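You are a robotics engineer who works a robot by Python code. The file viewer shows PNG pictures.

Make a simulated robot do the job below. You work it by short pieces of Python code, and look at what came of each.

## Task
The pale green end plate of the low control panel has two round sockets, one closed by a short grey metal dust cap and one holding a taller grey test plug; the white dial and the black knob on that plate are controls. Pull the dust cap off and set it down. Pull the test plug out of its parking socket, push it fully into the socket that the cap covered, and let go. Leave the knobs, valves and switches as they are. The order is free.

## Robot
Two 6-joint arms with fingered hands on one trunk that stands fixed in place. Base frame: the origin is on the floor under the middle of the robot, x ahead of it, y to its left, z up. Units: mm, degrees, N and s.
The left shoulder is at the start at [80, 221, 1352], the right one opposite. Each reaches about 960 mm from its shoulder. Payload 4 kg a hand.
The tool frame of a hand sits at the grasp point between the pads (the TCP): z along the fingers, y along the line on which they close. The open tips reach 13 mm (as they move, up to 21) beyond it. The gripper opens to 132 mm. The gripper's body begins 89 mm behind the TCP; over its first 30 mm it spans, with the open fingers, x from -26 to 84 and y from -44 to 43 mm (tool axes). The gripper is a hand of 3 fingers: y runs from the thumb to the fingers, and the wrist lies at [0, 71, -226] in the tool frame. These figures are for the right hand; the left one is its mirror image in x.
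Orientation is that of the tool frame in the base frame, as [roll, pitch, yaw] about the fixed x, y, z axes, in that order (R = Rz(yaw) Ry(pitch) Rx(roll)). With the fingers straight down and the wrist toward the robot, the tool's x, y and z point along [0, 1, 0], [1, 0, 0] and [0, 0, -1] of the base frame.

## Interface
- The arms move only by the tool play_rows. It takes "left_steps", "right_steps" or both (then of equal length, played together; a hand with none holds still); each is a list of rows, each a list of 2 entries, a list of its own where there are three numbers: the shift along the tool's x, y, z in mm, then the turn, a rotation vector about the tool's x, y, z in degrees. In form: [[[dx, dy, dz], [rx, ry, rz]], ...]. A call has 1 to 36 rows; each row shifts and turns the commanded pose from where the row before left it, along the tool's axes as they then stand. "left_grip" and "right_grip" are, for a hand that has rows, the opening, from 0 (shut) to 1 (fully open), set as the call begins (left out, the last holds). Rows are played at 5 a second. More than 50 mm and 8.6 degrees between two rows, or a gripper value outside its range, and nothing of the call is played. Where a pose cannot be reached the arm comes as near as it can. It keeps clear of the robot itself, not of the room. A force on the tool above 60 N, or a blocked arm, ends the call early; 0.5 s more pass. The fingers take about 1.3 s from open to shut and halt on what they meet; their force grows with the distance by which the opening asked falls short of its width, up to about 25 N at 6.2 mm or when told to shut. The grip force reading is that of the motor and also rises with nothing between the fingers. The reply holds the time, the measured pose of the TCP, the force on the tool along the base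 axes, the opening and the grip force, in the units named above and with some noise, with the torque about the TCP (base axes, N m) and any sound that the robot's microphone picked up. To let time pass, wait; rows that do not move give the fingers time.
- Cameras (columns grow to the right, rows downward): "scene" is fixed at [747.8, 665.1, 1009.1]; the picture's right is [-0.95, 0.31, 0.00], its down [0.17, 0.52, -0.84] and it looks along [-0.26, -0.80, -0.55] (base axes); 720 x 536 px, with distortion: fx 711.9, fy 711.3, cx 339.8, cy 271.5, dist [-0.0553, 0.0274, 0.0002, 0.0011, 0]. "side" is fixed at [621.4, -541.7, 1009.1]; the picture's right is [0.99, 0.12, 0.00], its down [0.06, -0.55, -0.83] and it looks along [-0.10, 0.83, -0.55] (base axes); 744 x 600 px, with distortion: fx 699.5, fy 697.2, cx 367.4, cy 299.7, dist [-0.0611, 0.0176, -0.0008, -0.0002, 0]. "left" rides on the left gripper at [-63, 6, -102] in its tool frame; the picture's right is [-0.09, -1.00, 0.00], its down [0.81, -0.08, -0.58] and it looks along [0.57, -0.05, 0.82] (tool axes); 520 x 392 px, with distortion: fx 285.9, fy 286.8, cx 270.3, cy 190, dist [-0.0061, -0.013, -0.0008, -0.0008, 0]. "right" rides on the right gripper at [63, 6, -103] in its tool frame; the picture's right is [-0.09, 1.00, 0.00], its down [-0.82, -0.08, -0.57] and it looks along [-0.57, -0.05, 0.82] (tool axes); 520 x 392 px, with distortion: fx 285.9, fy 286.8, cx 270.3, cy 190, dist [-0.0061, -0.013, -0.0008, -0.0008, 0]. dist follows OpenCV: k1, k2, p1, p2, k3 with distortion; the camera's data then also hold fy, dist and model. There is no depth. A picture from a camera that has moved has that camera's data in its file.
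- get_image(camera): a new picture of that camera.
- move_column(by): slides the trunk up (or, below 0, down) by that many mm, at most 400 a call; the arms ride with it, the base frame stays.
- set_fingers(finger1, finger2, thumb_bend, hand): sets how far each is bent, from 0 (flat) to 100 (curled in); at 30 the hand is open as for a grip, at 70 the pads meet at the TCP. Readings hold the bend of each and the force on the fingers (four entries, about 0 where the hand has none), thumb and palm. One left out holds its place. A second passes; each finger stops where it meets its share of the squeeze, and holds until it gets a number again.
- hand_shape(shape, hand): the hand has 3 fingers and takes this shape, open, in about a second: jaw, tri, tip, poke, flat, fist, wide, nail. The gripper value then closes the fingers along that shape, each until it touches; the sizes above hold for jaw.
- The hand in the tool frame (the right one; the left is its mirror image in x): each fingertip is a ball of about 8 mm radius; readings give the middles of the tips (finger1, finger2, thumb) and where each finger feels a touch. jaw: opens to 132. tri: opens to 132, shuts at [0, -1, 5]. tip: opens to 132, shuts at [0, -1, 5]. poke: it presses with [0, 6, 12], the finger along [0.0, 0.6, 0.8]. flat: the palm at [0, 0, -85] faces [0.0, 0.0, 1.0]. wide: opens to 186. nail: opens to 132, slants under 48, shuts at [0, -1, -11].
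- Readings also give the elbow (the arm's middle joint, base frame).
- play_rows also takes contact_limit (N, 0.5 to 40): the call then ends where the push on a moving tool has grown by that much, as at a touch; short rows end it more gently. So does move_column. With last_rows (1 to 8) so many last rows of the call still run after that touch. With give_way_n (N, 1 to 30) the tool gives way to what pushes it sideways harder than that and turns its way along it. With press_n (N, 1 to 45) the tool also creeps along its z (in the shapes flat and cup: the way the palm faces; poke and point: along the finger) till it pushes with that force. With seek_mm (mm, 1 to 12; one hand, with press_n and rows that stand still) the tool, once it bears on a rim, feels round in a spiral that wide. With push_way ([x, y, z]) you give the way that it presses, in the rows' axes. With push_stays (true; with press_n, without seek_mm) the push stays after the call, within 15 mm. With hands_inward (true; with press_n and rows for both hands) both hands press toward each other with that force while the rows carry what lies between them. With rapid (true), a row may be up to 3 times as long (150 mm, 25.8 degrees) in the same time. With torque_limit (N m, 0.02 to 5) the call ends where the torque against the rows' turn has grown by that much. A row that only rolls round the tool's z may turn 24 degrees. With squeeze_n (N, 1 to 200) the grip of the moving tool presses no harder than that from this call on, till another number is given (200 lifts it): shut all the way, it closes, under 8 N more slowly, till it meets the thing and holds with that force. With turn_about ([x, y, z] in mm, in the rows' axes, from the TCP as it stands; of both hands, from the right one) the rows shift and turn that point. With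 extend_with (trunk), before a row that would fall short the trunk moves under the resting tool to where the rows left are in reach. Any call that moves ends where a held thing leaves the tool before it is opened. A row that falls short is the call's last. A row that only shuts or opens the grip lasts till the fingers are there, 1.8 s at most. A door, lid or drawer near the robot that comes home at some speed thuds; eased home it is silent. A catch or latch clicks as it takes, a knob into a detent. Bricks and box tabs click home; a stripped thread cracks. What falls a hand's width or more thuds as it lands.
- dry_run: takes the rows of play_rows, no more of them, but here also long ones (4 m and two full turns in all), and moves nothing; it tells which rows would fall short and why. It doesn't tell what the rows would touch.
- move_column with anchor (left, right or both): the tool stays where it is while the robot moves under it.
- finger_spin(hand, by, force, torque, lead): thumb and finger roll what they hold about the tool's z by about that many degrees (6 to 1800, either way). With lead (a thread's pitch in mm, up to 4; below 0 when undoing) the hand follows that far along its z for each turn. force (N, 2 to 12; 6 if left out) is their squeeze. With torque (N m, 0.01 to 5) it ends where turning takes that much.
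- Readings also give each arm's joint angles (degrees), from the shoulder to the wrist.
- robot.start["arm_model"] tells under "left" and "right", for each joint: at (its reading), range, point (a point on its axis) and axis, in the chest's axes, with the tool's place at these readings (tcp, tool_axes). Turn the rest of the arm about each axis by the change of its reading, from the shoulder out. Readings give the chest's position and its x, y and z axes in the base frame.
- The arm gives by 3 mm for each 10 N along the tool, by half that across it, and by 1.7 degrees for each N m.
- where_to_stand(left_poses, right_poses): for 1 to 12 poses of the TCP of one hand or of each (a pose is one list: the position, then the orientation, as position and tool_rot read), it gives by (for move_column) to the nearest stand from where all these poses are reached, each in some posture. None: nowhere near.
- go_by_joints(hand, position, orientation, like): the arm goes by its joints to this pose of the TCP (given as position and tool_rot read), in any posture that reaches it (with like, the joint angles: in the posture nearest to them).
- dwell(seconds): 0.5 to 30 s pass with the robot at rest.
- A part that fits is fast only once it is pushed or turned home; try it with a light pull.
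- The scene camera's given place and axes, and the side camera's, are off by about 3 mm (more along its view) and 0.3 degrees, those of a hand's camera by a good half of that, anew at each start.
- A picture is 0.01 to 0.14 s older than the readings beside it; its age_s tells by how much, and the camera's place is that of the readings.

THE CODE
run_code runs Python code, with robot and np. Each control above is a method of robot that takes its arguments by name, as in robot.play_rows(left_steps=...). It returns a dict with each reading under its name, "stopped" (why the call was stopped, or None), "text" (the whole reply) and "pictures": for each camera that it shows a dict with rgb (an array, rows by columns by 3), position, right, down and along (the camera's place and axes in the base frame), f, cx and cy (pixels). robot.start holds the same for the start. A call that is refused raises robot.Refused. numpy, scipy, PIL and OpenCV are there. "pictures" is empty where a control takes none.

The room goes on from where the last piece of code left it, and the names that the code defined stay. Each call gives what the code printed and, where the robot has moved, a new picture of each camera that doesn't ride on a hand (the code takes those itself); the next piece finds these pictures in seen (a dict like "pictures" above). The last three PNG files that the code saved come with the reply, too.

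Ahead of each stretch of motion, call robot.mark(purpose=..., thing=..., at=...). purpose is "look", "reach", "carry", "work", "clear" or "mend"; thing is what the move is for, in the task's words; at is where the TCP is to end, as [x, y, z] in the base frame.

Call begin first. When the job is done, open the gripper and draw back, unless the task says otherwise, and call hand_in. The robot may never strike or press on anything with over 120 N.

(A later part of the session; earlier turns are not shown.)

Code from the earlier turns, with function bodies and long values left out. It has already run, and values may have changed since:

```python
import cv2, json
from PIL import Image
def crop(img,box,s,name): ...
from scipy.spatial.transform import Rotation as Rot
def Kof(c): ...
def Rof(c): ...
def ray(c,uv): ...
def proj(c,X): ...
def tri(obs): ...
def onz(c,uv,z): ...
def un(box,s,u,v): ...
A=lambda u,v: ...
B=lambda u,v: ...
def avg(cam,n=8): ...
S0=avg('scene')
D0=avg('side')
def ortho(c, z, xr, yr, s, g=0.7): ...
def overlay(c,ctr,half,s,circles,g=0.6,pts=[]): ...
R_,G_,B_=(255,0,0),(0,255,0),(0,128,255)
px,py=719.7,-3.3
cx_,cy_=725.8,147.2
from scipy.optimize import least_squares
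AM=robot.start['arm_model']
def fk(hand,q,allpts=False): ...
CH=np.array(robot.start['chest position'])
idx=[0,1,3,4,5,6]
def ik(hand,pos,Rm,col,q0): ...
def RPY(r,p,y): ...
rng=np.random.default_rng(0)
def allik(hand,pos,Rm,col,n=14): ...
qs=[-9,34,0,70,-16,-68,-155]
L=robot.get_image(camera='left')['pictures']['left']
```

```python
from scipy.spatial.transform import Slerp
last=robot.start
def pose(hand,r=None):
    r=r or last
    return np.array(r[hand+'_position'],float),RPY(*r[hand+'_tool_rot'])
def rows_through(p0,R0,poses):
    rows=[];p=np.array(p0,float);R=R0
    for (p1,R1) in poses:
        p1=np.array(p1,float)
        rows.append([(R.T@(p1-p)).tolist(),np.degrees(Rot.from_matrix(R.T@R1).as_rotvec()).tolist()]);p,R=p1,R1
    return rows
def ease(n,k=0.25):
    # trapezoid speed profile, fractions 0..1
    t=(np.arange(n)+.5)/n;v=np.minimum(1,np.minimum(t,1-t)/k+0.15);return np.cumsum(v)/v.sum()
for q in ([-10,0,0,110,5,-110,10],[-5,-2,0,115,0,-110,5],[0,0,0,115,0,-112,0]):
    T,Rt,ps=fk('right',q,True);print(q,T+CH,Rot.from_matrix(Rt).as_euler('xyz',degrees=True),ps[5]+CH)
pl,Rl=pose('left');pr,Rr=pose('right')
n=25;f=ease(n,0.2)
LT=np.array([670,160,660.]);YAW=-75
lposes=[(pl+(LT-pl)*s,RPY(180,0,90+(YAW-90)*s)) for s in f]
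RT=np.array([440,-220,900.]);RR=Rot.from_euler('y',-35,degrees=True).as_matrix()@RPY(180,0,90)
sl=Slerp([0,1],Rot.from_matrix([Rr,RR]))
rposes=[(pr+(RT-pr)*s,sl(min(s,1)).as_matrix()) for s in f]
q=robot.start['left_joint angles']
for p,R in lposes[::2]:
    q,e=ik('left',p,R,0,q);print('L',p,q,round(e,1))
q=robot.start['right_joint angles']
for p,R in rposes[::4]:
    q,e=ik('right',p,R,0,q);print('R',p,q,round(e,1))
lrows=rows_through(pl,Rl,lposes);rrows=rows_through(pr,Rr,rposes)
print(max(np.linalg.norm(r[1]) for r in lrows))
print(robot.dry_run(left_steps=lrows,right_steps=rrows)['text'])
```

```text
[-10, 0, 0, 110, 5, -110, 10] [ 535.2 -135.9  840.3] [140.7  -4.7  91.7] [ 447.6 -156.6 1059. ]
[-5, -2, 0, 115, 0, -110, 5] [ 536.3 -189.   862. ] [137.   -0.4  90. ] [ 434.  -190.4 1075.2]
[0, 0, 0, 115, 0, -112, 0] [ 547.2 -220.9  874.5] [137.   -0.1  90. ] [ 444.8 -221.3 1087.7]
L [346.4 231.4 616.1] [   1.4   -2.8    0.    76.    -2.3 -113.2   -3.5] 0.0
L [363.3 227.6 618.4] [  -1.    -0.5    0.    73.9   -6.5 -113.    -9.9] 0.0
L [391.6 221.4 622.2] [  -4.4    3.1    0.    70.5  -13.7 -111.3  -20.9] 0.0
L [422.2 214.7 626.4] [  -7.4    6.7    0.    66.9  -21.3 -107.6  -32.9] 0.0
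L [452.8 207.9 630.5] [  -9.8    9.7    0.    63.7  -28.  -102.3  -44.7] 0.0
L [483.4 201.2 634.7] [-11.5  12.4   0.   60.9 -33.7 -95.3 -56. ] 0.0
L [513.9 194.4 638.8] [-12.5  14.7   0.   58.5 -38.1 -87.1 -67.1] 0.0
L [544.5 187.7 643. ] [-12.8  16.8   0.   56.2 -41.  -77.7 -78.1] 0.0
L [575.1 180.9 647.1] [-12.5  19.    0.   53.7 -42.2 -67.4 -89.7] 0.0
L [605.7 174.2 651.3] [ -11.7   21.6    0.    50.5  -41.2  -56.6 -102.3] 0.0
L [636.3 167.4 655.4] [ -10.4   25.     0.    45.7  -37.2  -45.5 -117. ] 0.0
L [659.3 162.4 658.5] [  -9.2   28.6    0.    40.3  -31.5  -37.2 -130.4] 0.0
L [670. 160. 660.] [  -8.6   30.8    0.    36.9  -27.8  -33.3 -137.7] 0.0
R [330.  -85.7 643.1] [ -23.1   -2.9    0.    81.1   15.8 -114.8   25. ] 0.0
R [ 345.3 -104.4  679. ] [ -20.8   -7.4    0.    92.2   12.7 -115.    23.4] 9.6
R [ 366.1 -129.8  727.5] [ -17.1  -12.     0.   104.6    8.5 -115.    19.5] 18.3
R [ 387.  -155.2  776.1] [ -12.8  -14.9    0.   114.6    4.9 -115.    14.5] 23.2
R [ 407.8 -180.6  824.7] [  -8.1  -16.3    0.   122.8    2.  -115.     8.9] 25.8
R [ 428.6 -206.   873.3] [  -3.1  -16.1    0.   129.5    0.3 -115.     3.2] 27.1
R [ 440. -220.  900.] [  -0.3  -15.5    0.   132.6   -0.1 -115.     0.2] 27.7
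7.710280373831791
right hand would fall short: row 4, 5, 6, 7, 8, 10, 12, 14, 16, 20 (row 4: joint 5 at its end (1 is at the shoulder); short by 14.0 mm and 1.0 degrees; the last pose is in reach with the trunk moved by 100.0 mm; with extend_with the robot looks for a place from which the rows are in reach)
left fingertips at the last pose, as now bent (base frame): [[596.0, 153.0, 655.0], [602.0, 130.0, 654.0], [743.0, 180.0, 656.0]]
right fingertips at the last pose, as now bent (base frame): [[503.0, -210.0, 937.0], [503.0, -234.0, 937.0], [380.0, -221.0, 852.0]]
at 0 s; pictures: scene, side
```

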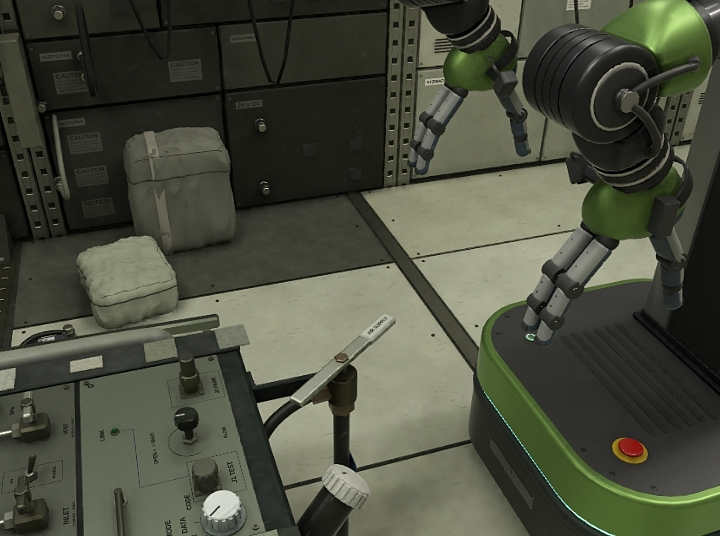

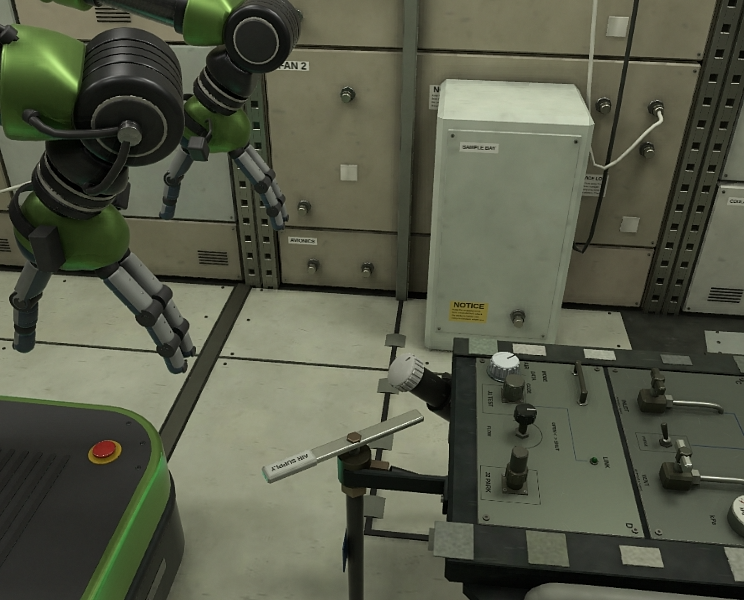

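```python
LT=np.array([680,158,685.])
lposes=[(pl+(LT-pl)*s,RPY(180,0,90+(YAW-90)*s)) for s in f]
q0=np.array(robot.start['right_joint angles']);q1=np.array([3,-10,0,125,0,-108,0.])
T0,Rt0=fk('right',q0)
rposes=[]
for s in f:
    T,Rt=fk('right',q0+(q1-q0)*s);rposes.append((T-T0+pr,Rt@Rt0.T@Rr))
print(rposes[-1][0])
lrows=rows_through(pl,Rl,lposes);rrows=rows_through(pr,Rr,rposes)
d=robot.dry_run(left_steps=lrows,right_steps=rrows)['text'];print(d)
def show(r,hand='left'):
    print('t',r.get('clock'),'stopped',r['stopped'])
    for k in ('position','tool_rot','wrist_force','ft_torque','opening','grip_force','bend','finger forces','fingertips','joint angles'):
        print(' ',k,r.get(hand+'_'+k))
if 'fall short' not in d:
    robot.mark(purpose='reach',thing='dust cap',at=[726,147,435])
    last=robot.play_rows(left_steps=lrows,right_steps=rrows,left_grip=0.38)
    print(last['text'])
```

```text
[ 494.4 -242.4  884. ]
every row is in reach
left fingertips at the last pose, as now bent (base frame): [[606.0, 151.0, 679.0], [612.0, 127.0, 679.0], [753.0, 178.0, 680.0]]
right fingertips at the last pose, as now bent (base frame): [[548.0, -234.0, 933.0], [547.0, -258.0, 933.0], [445.0, -241.0, 825.0]]
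clock: 6.3
left_position: [679.8, 158.4, 683.1]
left_tool_rot: [-179.8, -0.2, -75.0]
left_wrist_force: [-0.3, -0.2, -0.3]
left_ft_torque: [-0.02, -0.01, -0.01]
left_opening: 50.0
left_grip_force: 0.1
left_shape: jaw
left_bend: [55.0, 55.0, 55.0]
left_finger forces: [0.0, 0.0, 0.1, 0.0, 0.1, 0.0]
left_fingertips: [[-11.6, 32.9, 5.2], [11.6, 32.4, 5.0], [-0.3, -33.4, 3.4]]
left_joint angles: [-8.8, 30.2, 0.0, 42.0, -25.2, -37.2, -140.8]
left_elbow: [299.3, 187.3, 1048.9]
right_position: [496.3, -242.7, 881.6]
right_tool_rot: [133.0, 0.1, 86.7]
right_wrist_force: [0.8, -0.1, -1.4]
right_ft_torque: [0.03, 0.01, -0.01]
right_opening: 132.0
right_grip_force: 0.1
right_shape: jaw
right_bend: [30.0, 30.0, 30.0]
right_finger forces: [0.0, 0.0, 0.0, 0.1, 0.0, 0.1]
right_fingertips: [[12.3, 74.1, 5.2], [-12.5, 74.2, 5.2], [-0.4, -74.7, 3.5]]
right_joint angles: [3.1, -10.2, 0.0, 124.8, 0.0, -107.6, 0.2]
right_elbow: [48.7, -219.1, 975.7]
left joints allow a turn about the tool's z of: [10.0, -30.0]
right joints allow a turn about the tool's z of: [120.0, -170.0]
trunk travel left (down, up): [-604.0, 236.0]
chest position: [0.6, 1.1, 1356.5]
chest axes: [[1.0, 0.0, -0.0015], [0.0, 1.0, -0.001], [0.0015, 0.001, 1.0]]
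at 6 s; pictures: scene, side
```

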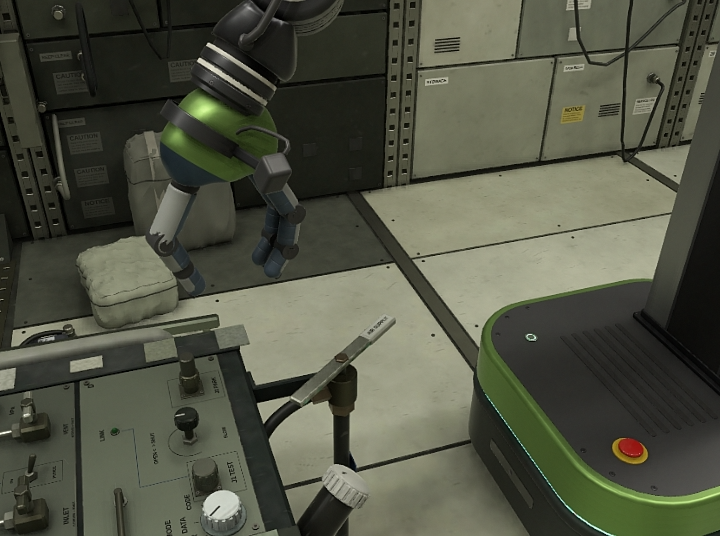

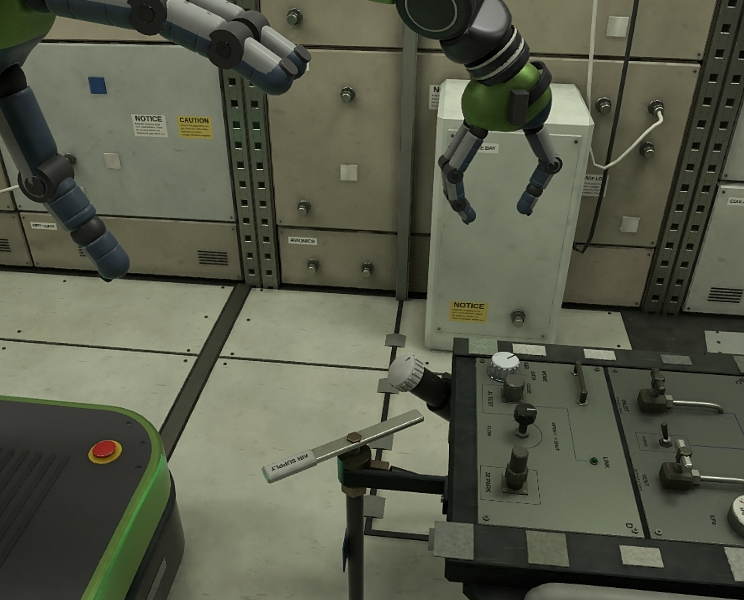

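```python
L0=avg('left',4)
last=robot.move_column(by=-330,anchor='left');show(last);print(last['right_position'],last['trunk travel left (down, up)'])
if last['stopped'] is None and last['left_position'][2]>660:
    last=robot.move_column(by=-140);show(last);print(last['right_position'],last['trunk travel left (down, up)'],last['chest position'])
L1=avg('left',4)
def big(c,name,s=2,g=0.7):
    im=cv2.resize(c['rgb'],None,fx=s,fy=s,interpolation=cv2.INTER_CUBIC)
    Image.fromarray((255*(im/255.)**g).astype(np.uint8)).save(name)
big(L0,'a.png');big(L1,'b.png')
```

```text
t 11.9 stopped None
  position [680.3, 157.6, 683.8]
  tool_rot [-179.8, -0.3, -75.0]
  wrist_force [-0.9, -0.5, -0.6]
  ft_torque [0.01, 0.01, 0.02]
  opening 50.0
  grip_force 0.1
  bend [55.0, 55.0, 55.0]
  finger forces [0.1, 0.1, 0.0, 0.0, 0.0, 0.0]
  fingertips [[-11.6, 32.9, 5.2], [11.6, 32.4, 5.0], [-0.3, -33.4, 3.4]]
  joint angles [-8.8, 33.7, 0.0, 93.2, -14.9, -89.2, -161.1]
[494.7, -243.1, 553.0] [-274.0, 566.0]
t 14.0 stopped None
  position [680.4, 157.6, 543.7]
  tool_rot [-179.8, -0.3, -75.0]
  wrist_force [-0.5, 0.0, -0.1]
  ft_torque [0.0, -0.02, 0.02]
  opening 50.0
  grip_force 0.0
  bend [55.0, 55.0, 55.0]
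  finger forces [0.0, 0.0, 0.0, 0.1, 0.0, 0.1]
  fingertips [[-11.6, 32.9, 5.2], [11.6, 32.4, 5.0], [-0.3, -33.4, 3.4]]
  joint angles [-8.8, 33.8, 0.0, 93.2, -14.9, -89.1, -161.1]
[495.2, -242.7, 411.2] [-134.0, 706.0] [1.3, 1.5, 886.5]
at 14 s; pictures: scene, side, a.png, b.png
```

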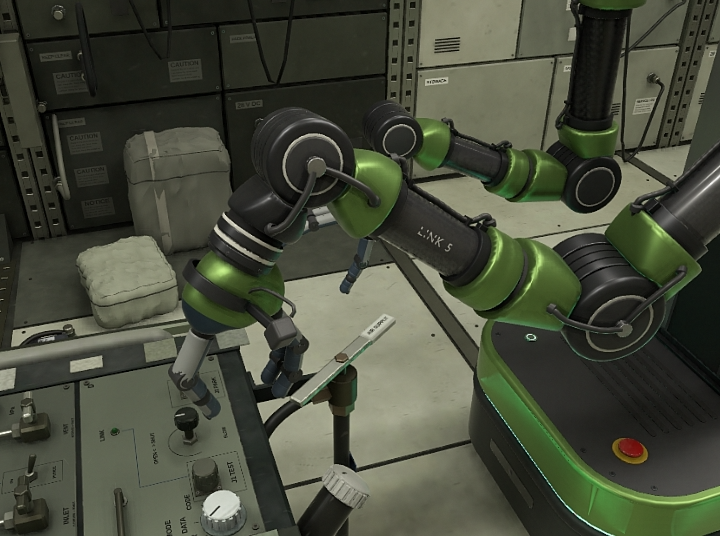

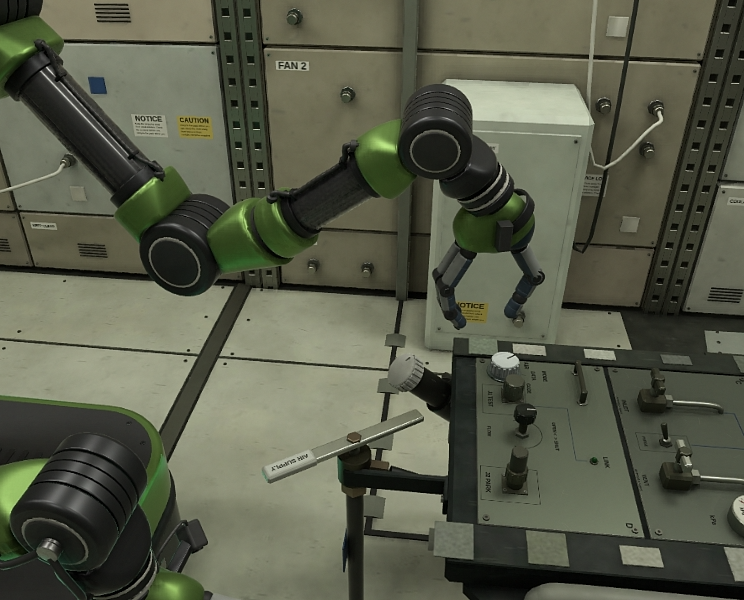

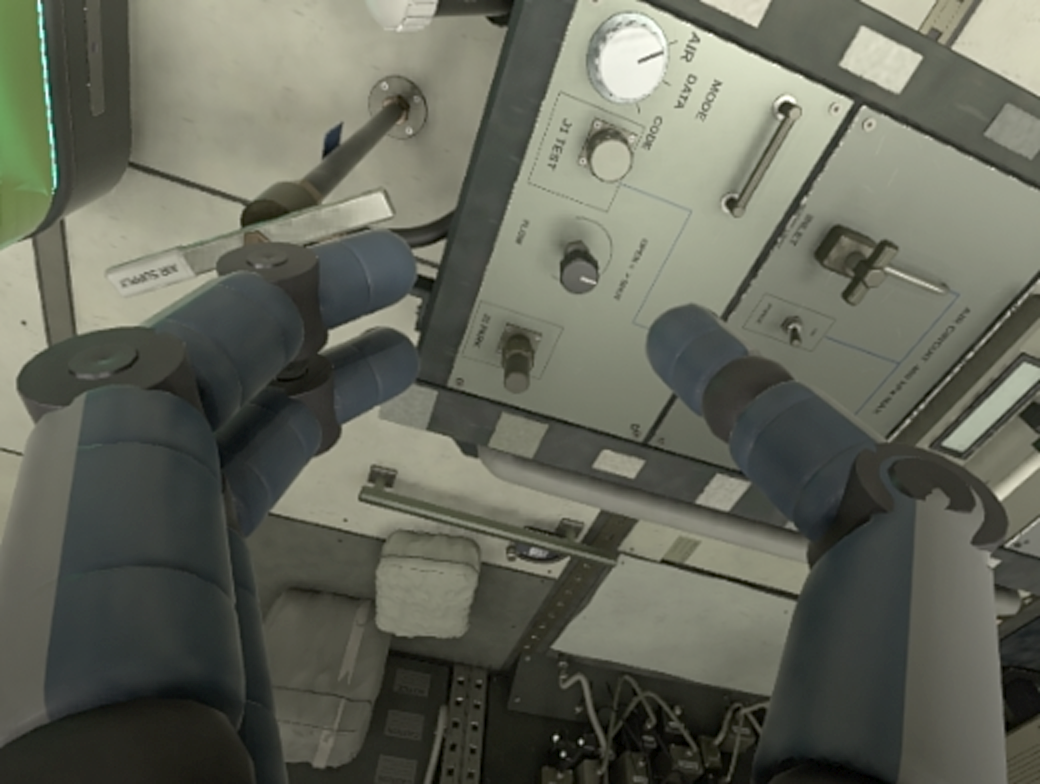

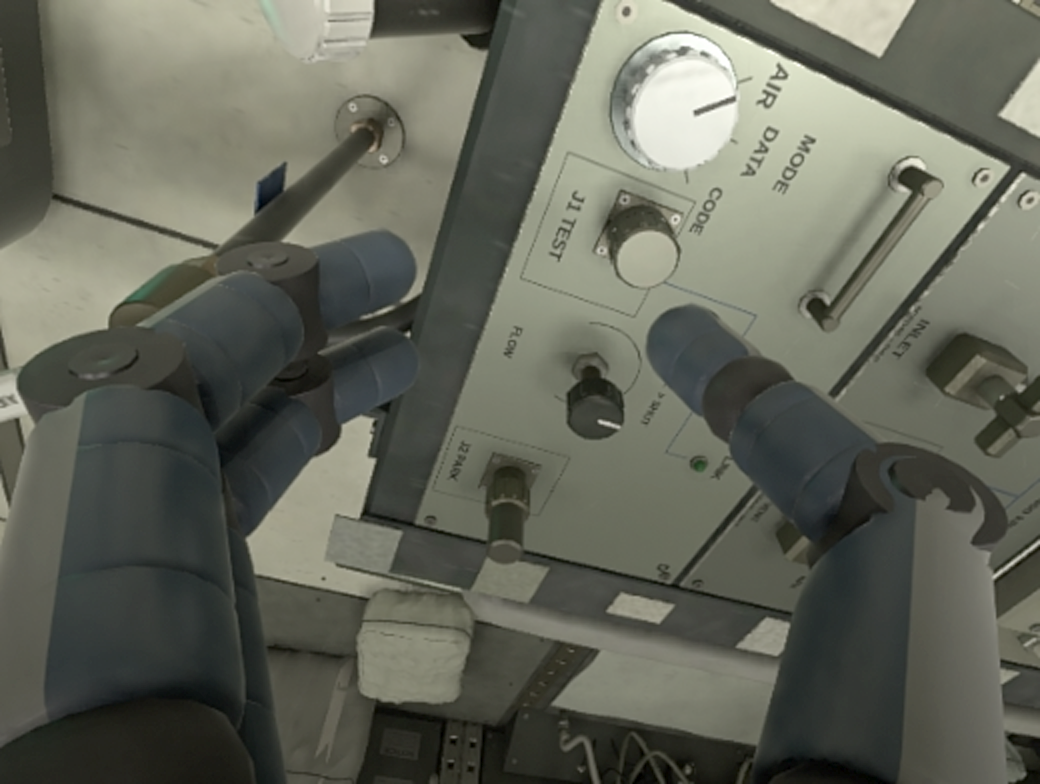

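```python
csP=[(px,py,470.6,8.5,R_),(px,py,445,8.5,R_),(px,py,444,11.7,G_),(px,py,430,11.7,G_),(px,py,420.5,9,B_)]
csC=[(cx_,cy_,444.1,12,R_),(cx_,cy_,424,12,G_)]
i1=np.hstack([overlay(c,[px,py,445],(24,32),10,csP,g=0.8) for c in (L0,L1)])
i2=np.hstack([overlay(c,[cx_,cy_,434],(30,32),8,csC,g=0.8) for c in (L0,L1)])
Image.fromarray(np.vstack([i1,i2])).save('a.png')
```

```text
at 14 s; pictures: a.png
```

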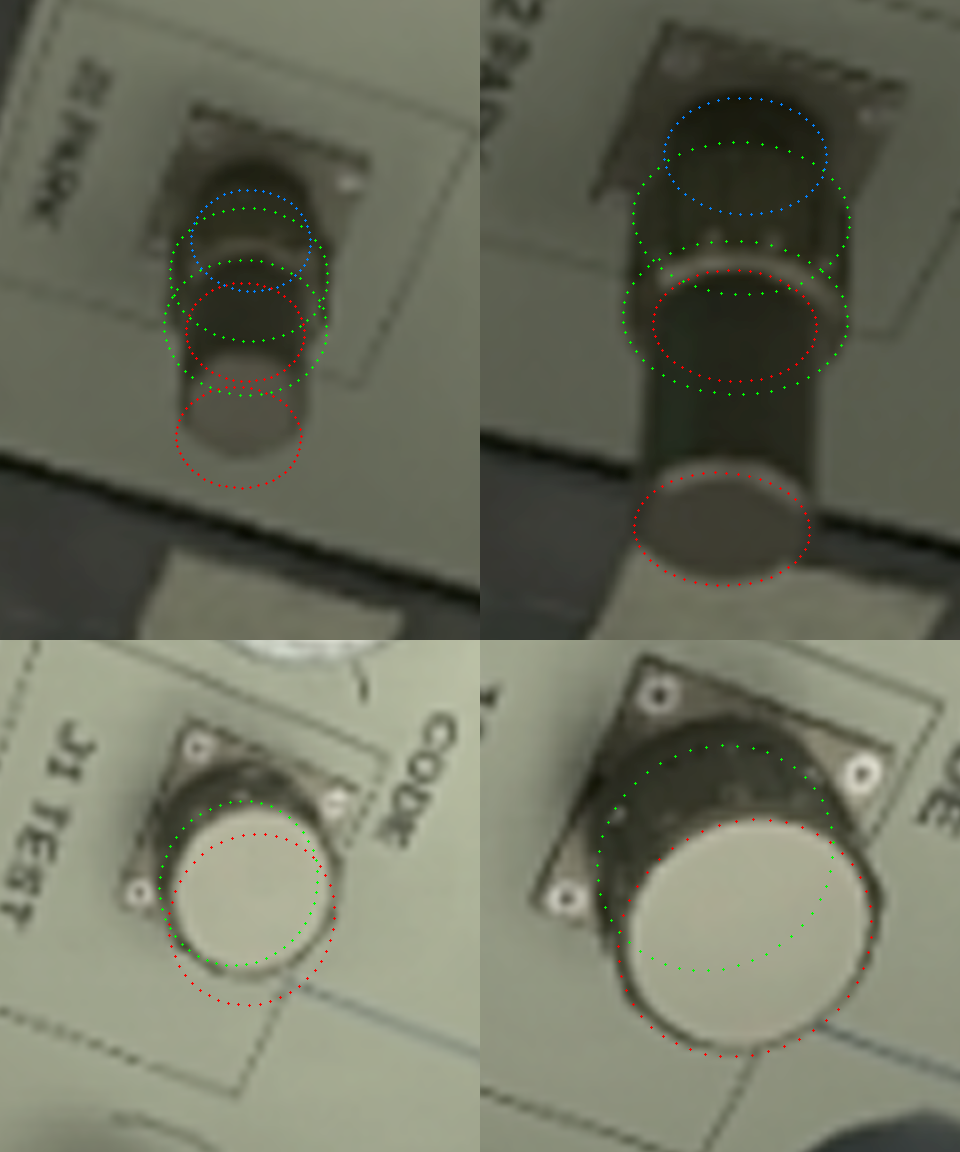

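```python
np.set_printoptions(precision=3,suppress=True,linewidth=160)
for i in range(5):
    r=robot.get_image(camera='left');c=r['pictures']['left'];print(c['position'],c['along'],c['right'],c['age_s'],r.get('left_position'))
print(list(r.keys()), r['text'])
print(L0['position'],L0['along'],L0['right'],L0['age_s'])
oa=ortho(L0,418.5,(660,900),(-80,240),2.5,0.9);ob=ortho(L1,418.5,(660,900),(-80,240),2.5,0.9)
oc=ortho(S0,418.5,(660,900),(-80,240),2.5);od=ortho(D0,418.5,(660,900),(-80,240),2.5)
Image.fromarray(np.vstack([np.hstack([oa,ob]),np.hstack([oc,od])])).save('a.png')
```

```text
[657.4 216.8 647.6] [ 0.201 -0.543 -0.815] [0.938 0.346 0.001] 0.045 None
[657.4 216.8 647.6] [ 0.201 -0.543 -0.815] [0.938 0.346 0.001] 0.045 None
[657.4 216.8 647.6] [ 0.201 -0.543 -0.815] [0.938 0.346 0.001] 0.045 None
[657.4 216.8 647.6] [ 0.201 -0.543 -0.815] [0.938 0.346 0.001] 0.045 None
[657.4 216.8 647.6] [ 0.201 -0.543 -0.815] [0.938 0.346 0.001] 0.045 None
['stopped', 'text', 'taken', 'pictures'] taken
[656.5 218.8 785.6] [ 0.2   -0.542 -0.816] [ 0.938  0.347 -0.   ] 0.04
at 14 s; pictures: a.png
```

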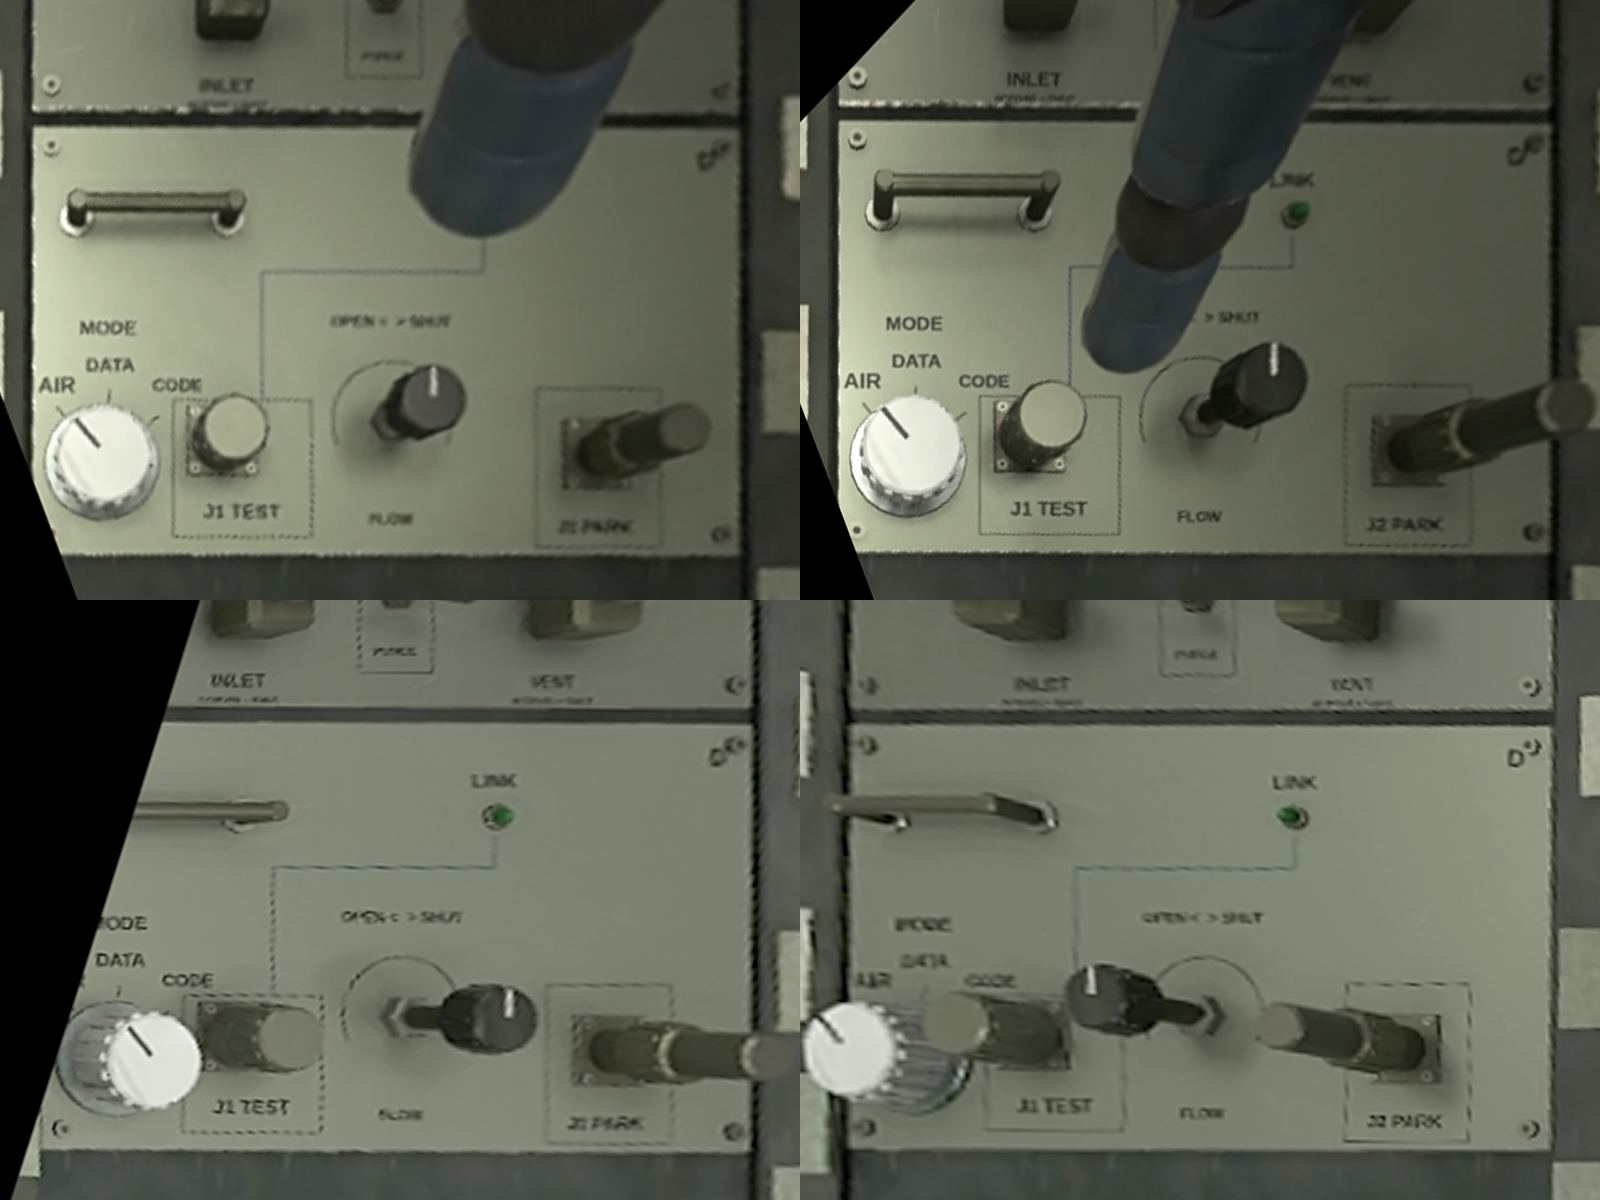

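```python
np.set_printoptions(precision=1,suppress=True,linewidth=160)
RG=RPY(180,0,-75);XH,YH=RG[:,0],RG[:,1]
def path(p0,pts,step=22,k=0.3,nmin=3,blend=None):
    # polyline (optionally corner-rounded) sampled with an eased speed
    Q=[np.array(p0,float)]+[np.array(p,float) for p in pts]
    if blend and len(Q)>2:
        out=[Q[0]]
        for i in range(1,len(Q)-1):
            a,b,c=Q[i-1],Q[i],Q[i+1]
            d1=min(blend,np.linalg.norm(b-a)*.5);d2=min(blend,np.linalg.norm(c-b)*.5)
            s=b+(a-b)/np.linalg.norm(a-b)*d1;e=b+(c-b)/np.linalg.norm(c-b)*d2
            for t in np.linspace(0,1,10): out.append((1-t)**2*s+2*t*(1-t)*b+t*t*e)
        out.append(Q[-1]);Q=out
    Q=np.array(Q);L=np.r_[0,np.cumsum(np.linalg.norm(np.diff(Q,axis=0),axis=1))]
    n=max(nmin,int(np.ceil(L[-1]/step*1.25)));fr=ease(n,k)*L[-1]
    return [np.array([np.interp(s,L,Q[:,j]) for j in range(3)]) for s in fr]
cmd=[np.array([680,158,545.]),RG.copy()]   # commanded pose kept by me
def go(pts,R1=None,step=22,blend=None,hold=0,nmin=3,start=None,**kw):
    global last
    p0,R0=start or pose('left')
    R1=RG if R1 is None else R1
    ps=path(p0,pts,step,blend=blend,nmin=nmin);n=len(ps)
    sl=Slerp([0,1],Rot.from_matrix([R0,R1]));fr=np.minimum(ease(n),1)
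    rows=rows_through(p0,R0,[(p,sl(s).as_matrix()) for p,s in zip(ps,fr)])+[[[0,0,0],[0,0,0]]]*hold
    last=robot.play_rows(left_steps=rows,**kw);show(last);return last
CAP=np.array([725.8,147.6,444.])
t=CAP-1.5*YH;t[2]=472
go([t],step=25)
L2=avg('left',4);big(L2,'b.png')
p,R=pose('left');tips=[p+R@np.array(t) for t in last['left_fingertips']]
Image.fromarray(overlay(L2,[cx_,cy_,444],(130,80),4,csC+[(t[0],t[1],t[2],8,B_) for t in tips],g=0.8,pts=tips)).save('a.png')
```

```text
t 15.5 stopped None
  position [725.9, 148.0, 471.7]
  tool_rot [179.8, 0.3, -75.1]
  wrist_force [0.6, -0.6, -0.2]
  ft_torque [0.0, 0.03, 0.03]
  opening 49.7
  grip_force 0.2
  bend [55.0, 55.0, 55.0]
  finger forces [0.0, 0.0, 0.1, 0.0, 0.0, 0.0]
  fingertips [[-11.6, 32.9, 5.2], [11.6, 32.4, 5.0], [-0.3, -33.4, 3.4]]
  joint angles [-9.2, 36.4, 0.0, 75.5, -15.9, -75.2, -157.1]
at 16 s; pictures: scene, side, b.png, a.png
```

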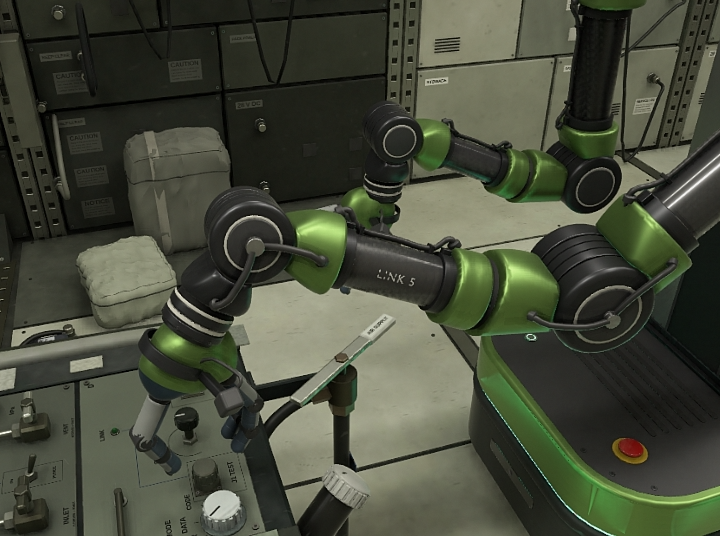

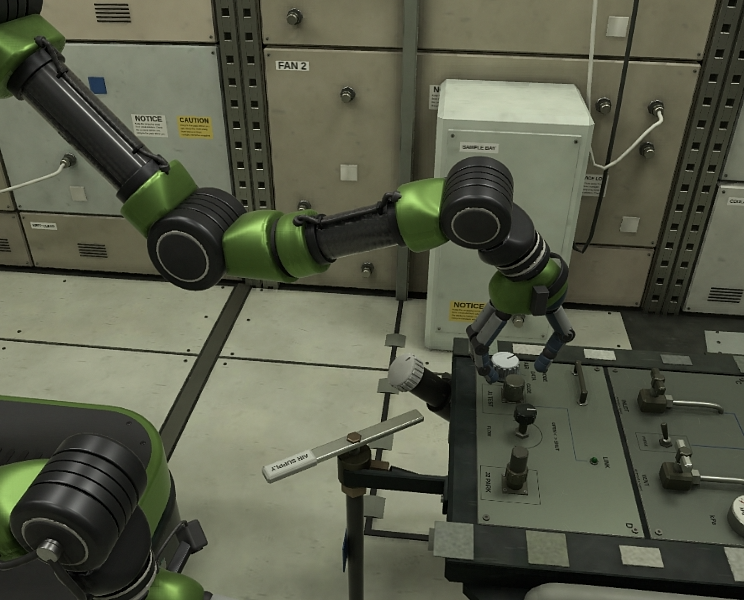

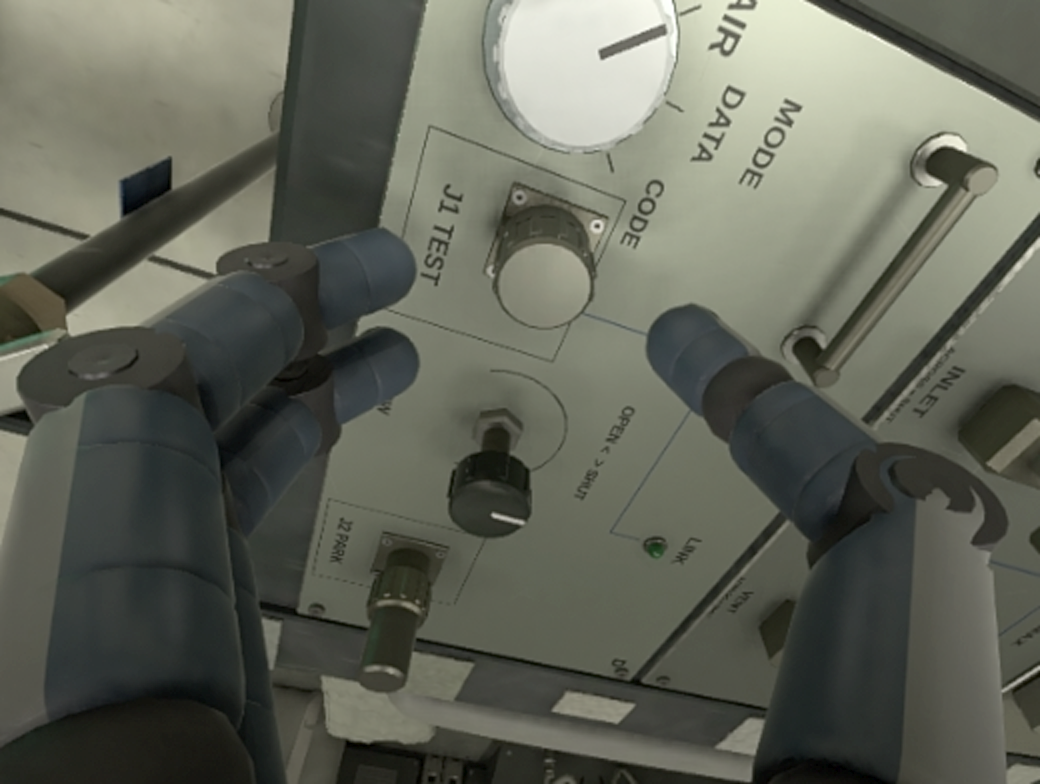

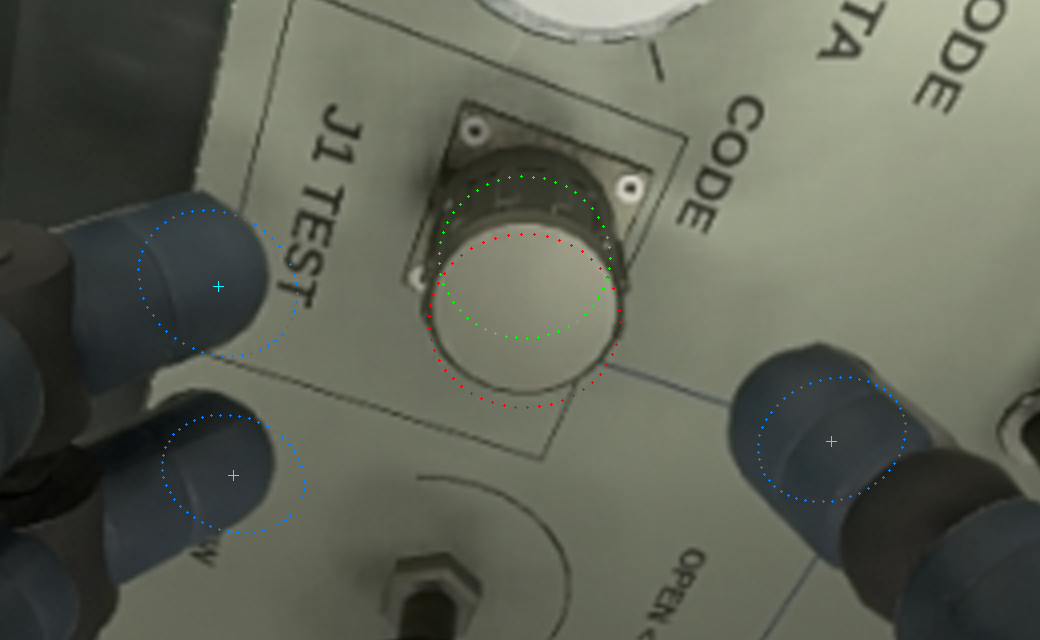

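```python
S2=avg('scene',6);D2=avg('side',6);T2=(p.copy(),R.copy(),tips)
def ball(c,X,r,n=40):
    v=np.array(X)-np.array(c['position']);v/=np.linalg.norm(v);a=np.cross(v,[0,0,1.]);a/=np.linalg.norm(a);b=np.cross(v,a)
    t=np.linspace(0,2*np.pi,n,endpoint=False);return np.array(X)+r*(np.outer(np.cos(t),a)+np.outer(np.sin(t),b))
def ov2(c,ctr,half,s,P3,g=0.55,col=(255,0,0)):
    uv=proj(c,ctr)[0]; x0,y0=int(uv[0]-half[0]),int(uv[1]-half[1])
    M=np.array([[s,0,-(x0-.5)*s-.5],[0,s,-(y0-.5)*s-.5]],float)
    im=cv2.warpAffine(c['rgb'],M,(int(2*half[0]*s),int(2*half[1]*s)),flags=cv2.INTER_CUBIC)
    im=(255*(im/255.)**g).astype(np.uint8).copy()
    if len(P3):
        for q in proj(c,P3)@M[:,:2].T+M[:,2]: cv2.circle(im,(int(round(q[0])),int(round(q[1]))),1,col,-1)
    return im
Image.fromarray(np.vstack([ov2(c,p,(62,36),9,np.vstack([ball(c,t,8) for t in tips])) for c in (S2,D2)])).save('a.png')
Image.fromarray(ov2(L2,p+[0,0,-5],(130,70),4,np.vstack([ball(L2,t,8) for t in tips]),g=0.7)).save('b.png')
```

```text
at 16 s; pictures: a.png, b.png
```

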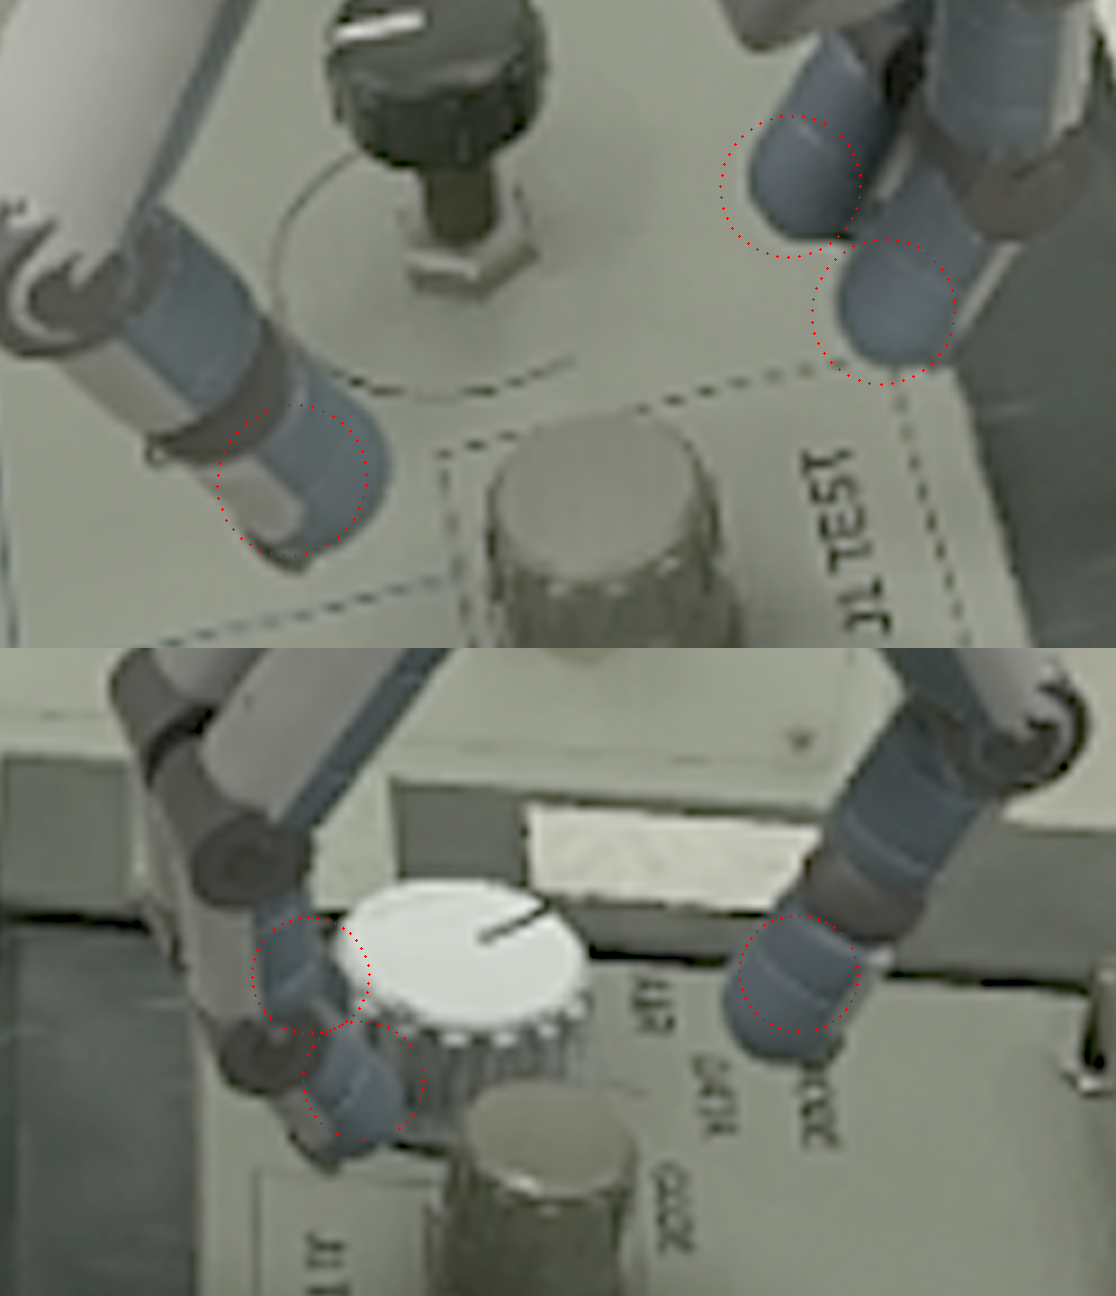

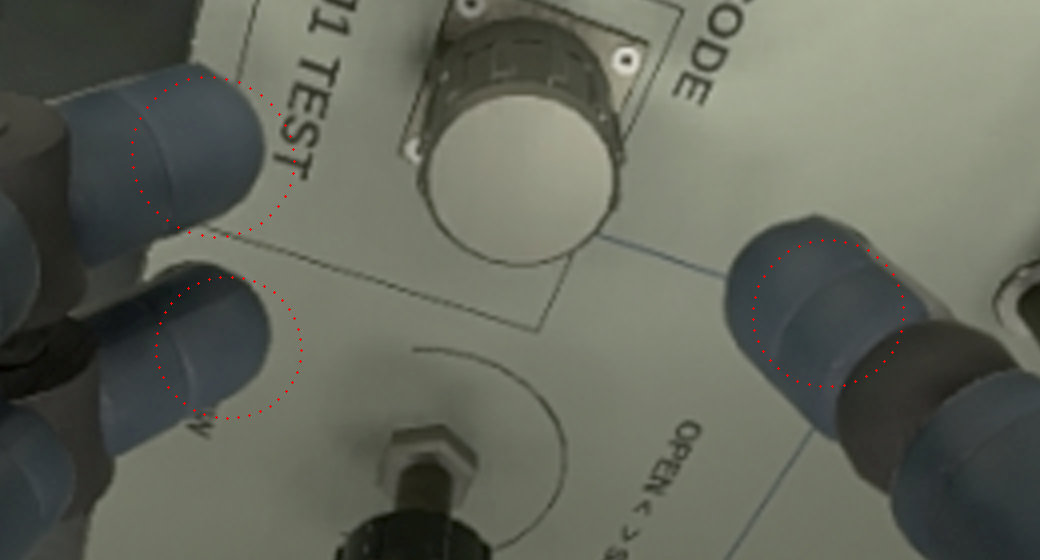

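```python
CAP=np.array([725.8,148.0,444.])
t=CAP-3.0*YH;t[2]=439.5
go([t],step=12)
if last['stopped'] is None:
    last=robot.play_rows(left_steps=[[[0,0,0],[0,0,0]]]*3,left_grip=0.0);print(last['text'])
L3=avg('left',3);big(L3,'b.png')
S3=avg('scene',3);D3=avg('side',3);p,R=pose('left')
Image.fromarray(np.vstack([ov2(c,p,(62,36),8,[]) for c in (S3,D3)])).save('a.png')
```

```text
t 16.8 stopped None
  position [728.8, 149.4, 438.8]
  tool_rot [179.9, -0.1, -75.0]
  wrist_force [-0.3, 0.1, 0.7]
  ft_torque [0.03, 0.03, -0.01]
  opening 49.7
  grip_force 0.1
  bend [55.0, 55.0, 55.0]
  finger forces [0.1, 0.0, 0.1, 0.1, 0.0, 0.1]
  fingertips [[-11.6, 32.9, 5.2], [11.6, 32.4, 5.0], [-0.3, -33.4, 3.4]]
  joint angles [-8.9, 35.4, 0.0, 71.5, -16.1, -70.1, -155.7]
clock: 18.8
left_position: [730.2, 149.0, 437.9]
left_tool_rot: [179.9, -0.1, -75.0]
left_wrist_force: [1.8, 1.5, -0.3]
left_mean force: [0.08, 0.13, 0.12]
left_ft_torque: [-0.06, 0.08, 0.04]
left_opening: 17.4
left_grip_force: 25.2
left_shape: jaw
left_bend: [65.0, 66.0, 65.0]
left_finger forces: [12.1, 11.3, 0.0, 0.0, 22.5, 0.0]
left_fingertips: [[-10.4, 16.0, 5.0], [11.7, 15.1, 4.6], [-0.1, -16.0, 3.0]]
left_touch: [[-8.7, 11.6, 4.9], [8.4, 10.7, 6.0], [0.2, -9.7, 3.2]]
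left_joint angles: [-8.9, 35.5, 0.0, 71.2, -16.1, -70.0, -155.7]
left_elbow: [325.0, 182.0, 601.2]
right_position: [496.1, -242.6, 412.0]
right_tool_rot: [133.2, 0.1, 86.7]
right_wrist_force: [-0.5, -0.1, -0.2]
right_mean force: [0.08, -0.09, 0.04]
right_ft_torque: [0.02, -0.01, -0.01]
right_opening: 132.0
right_grip_force: 0.0
right_shape: jaw
right_bend: [30.0, 30.0, 30.0]
right_finger forces: [0.0, 0.1, 0.1, 0.0, 0.0, 0.0]
right_fingertips: [[12.3, 74.1, 5.2], [-12.5, 74.2, 5.2], [-0.4, -74.7, 3.5]]
right_joint angles: [3.1, -10.2, 0.0, 124.7, 0.0, -107.5, 0.2]
right_elbow: [51.5, -217.1, 506.5]
left joints allow a turn about the tool's z of: [10.0, -90.0]
trunk travel left (down, up): [-134.0, 706.0]
chest position: [1.4, 1.5, 886.6]
chest axes: [[1.0, 0.0001, -0.0017], [-0.0001, 1.0, -0.0011], [0.0017, 0.0011, 1.0]]
at 19 s; pictures: scene, side, b.png, a.png
```

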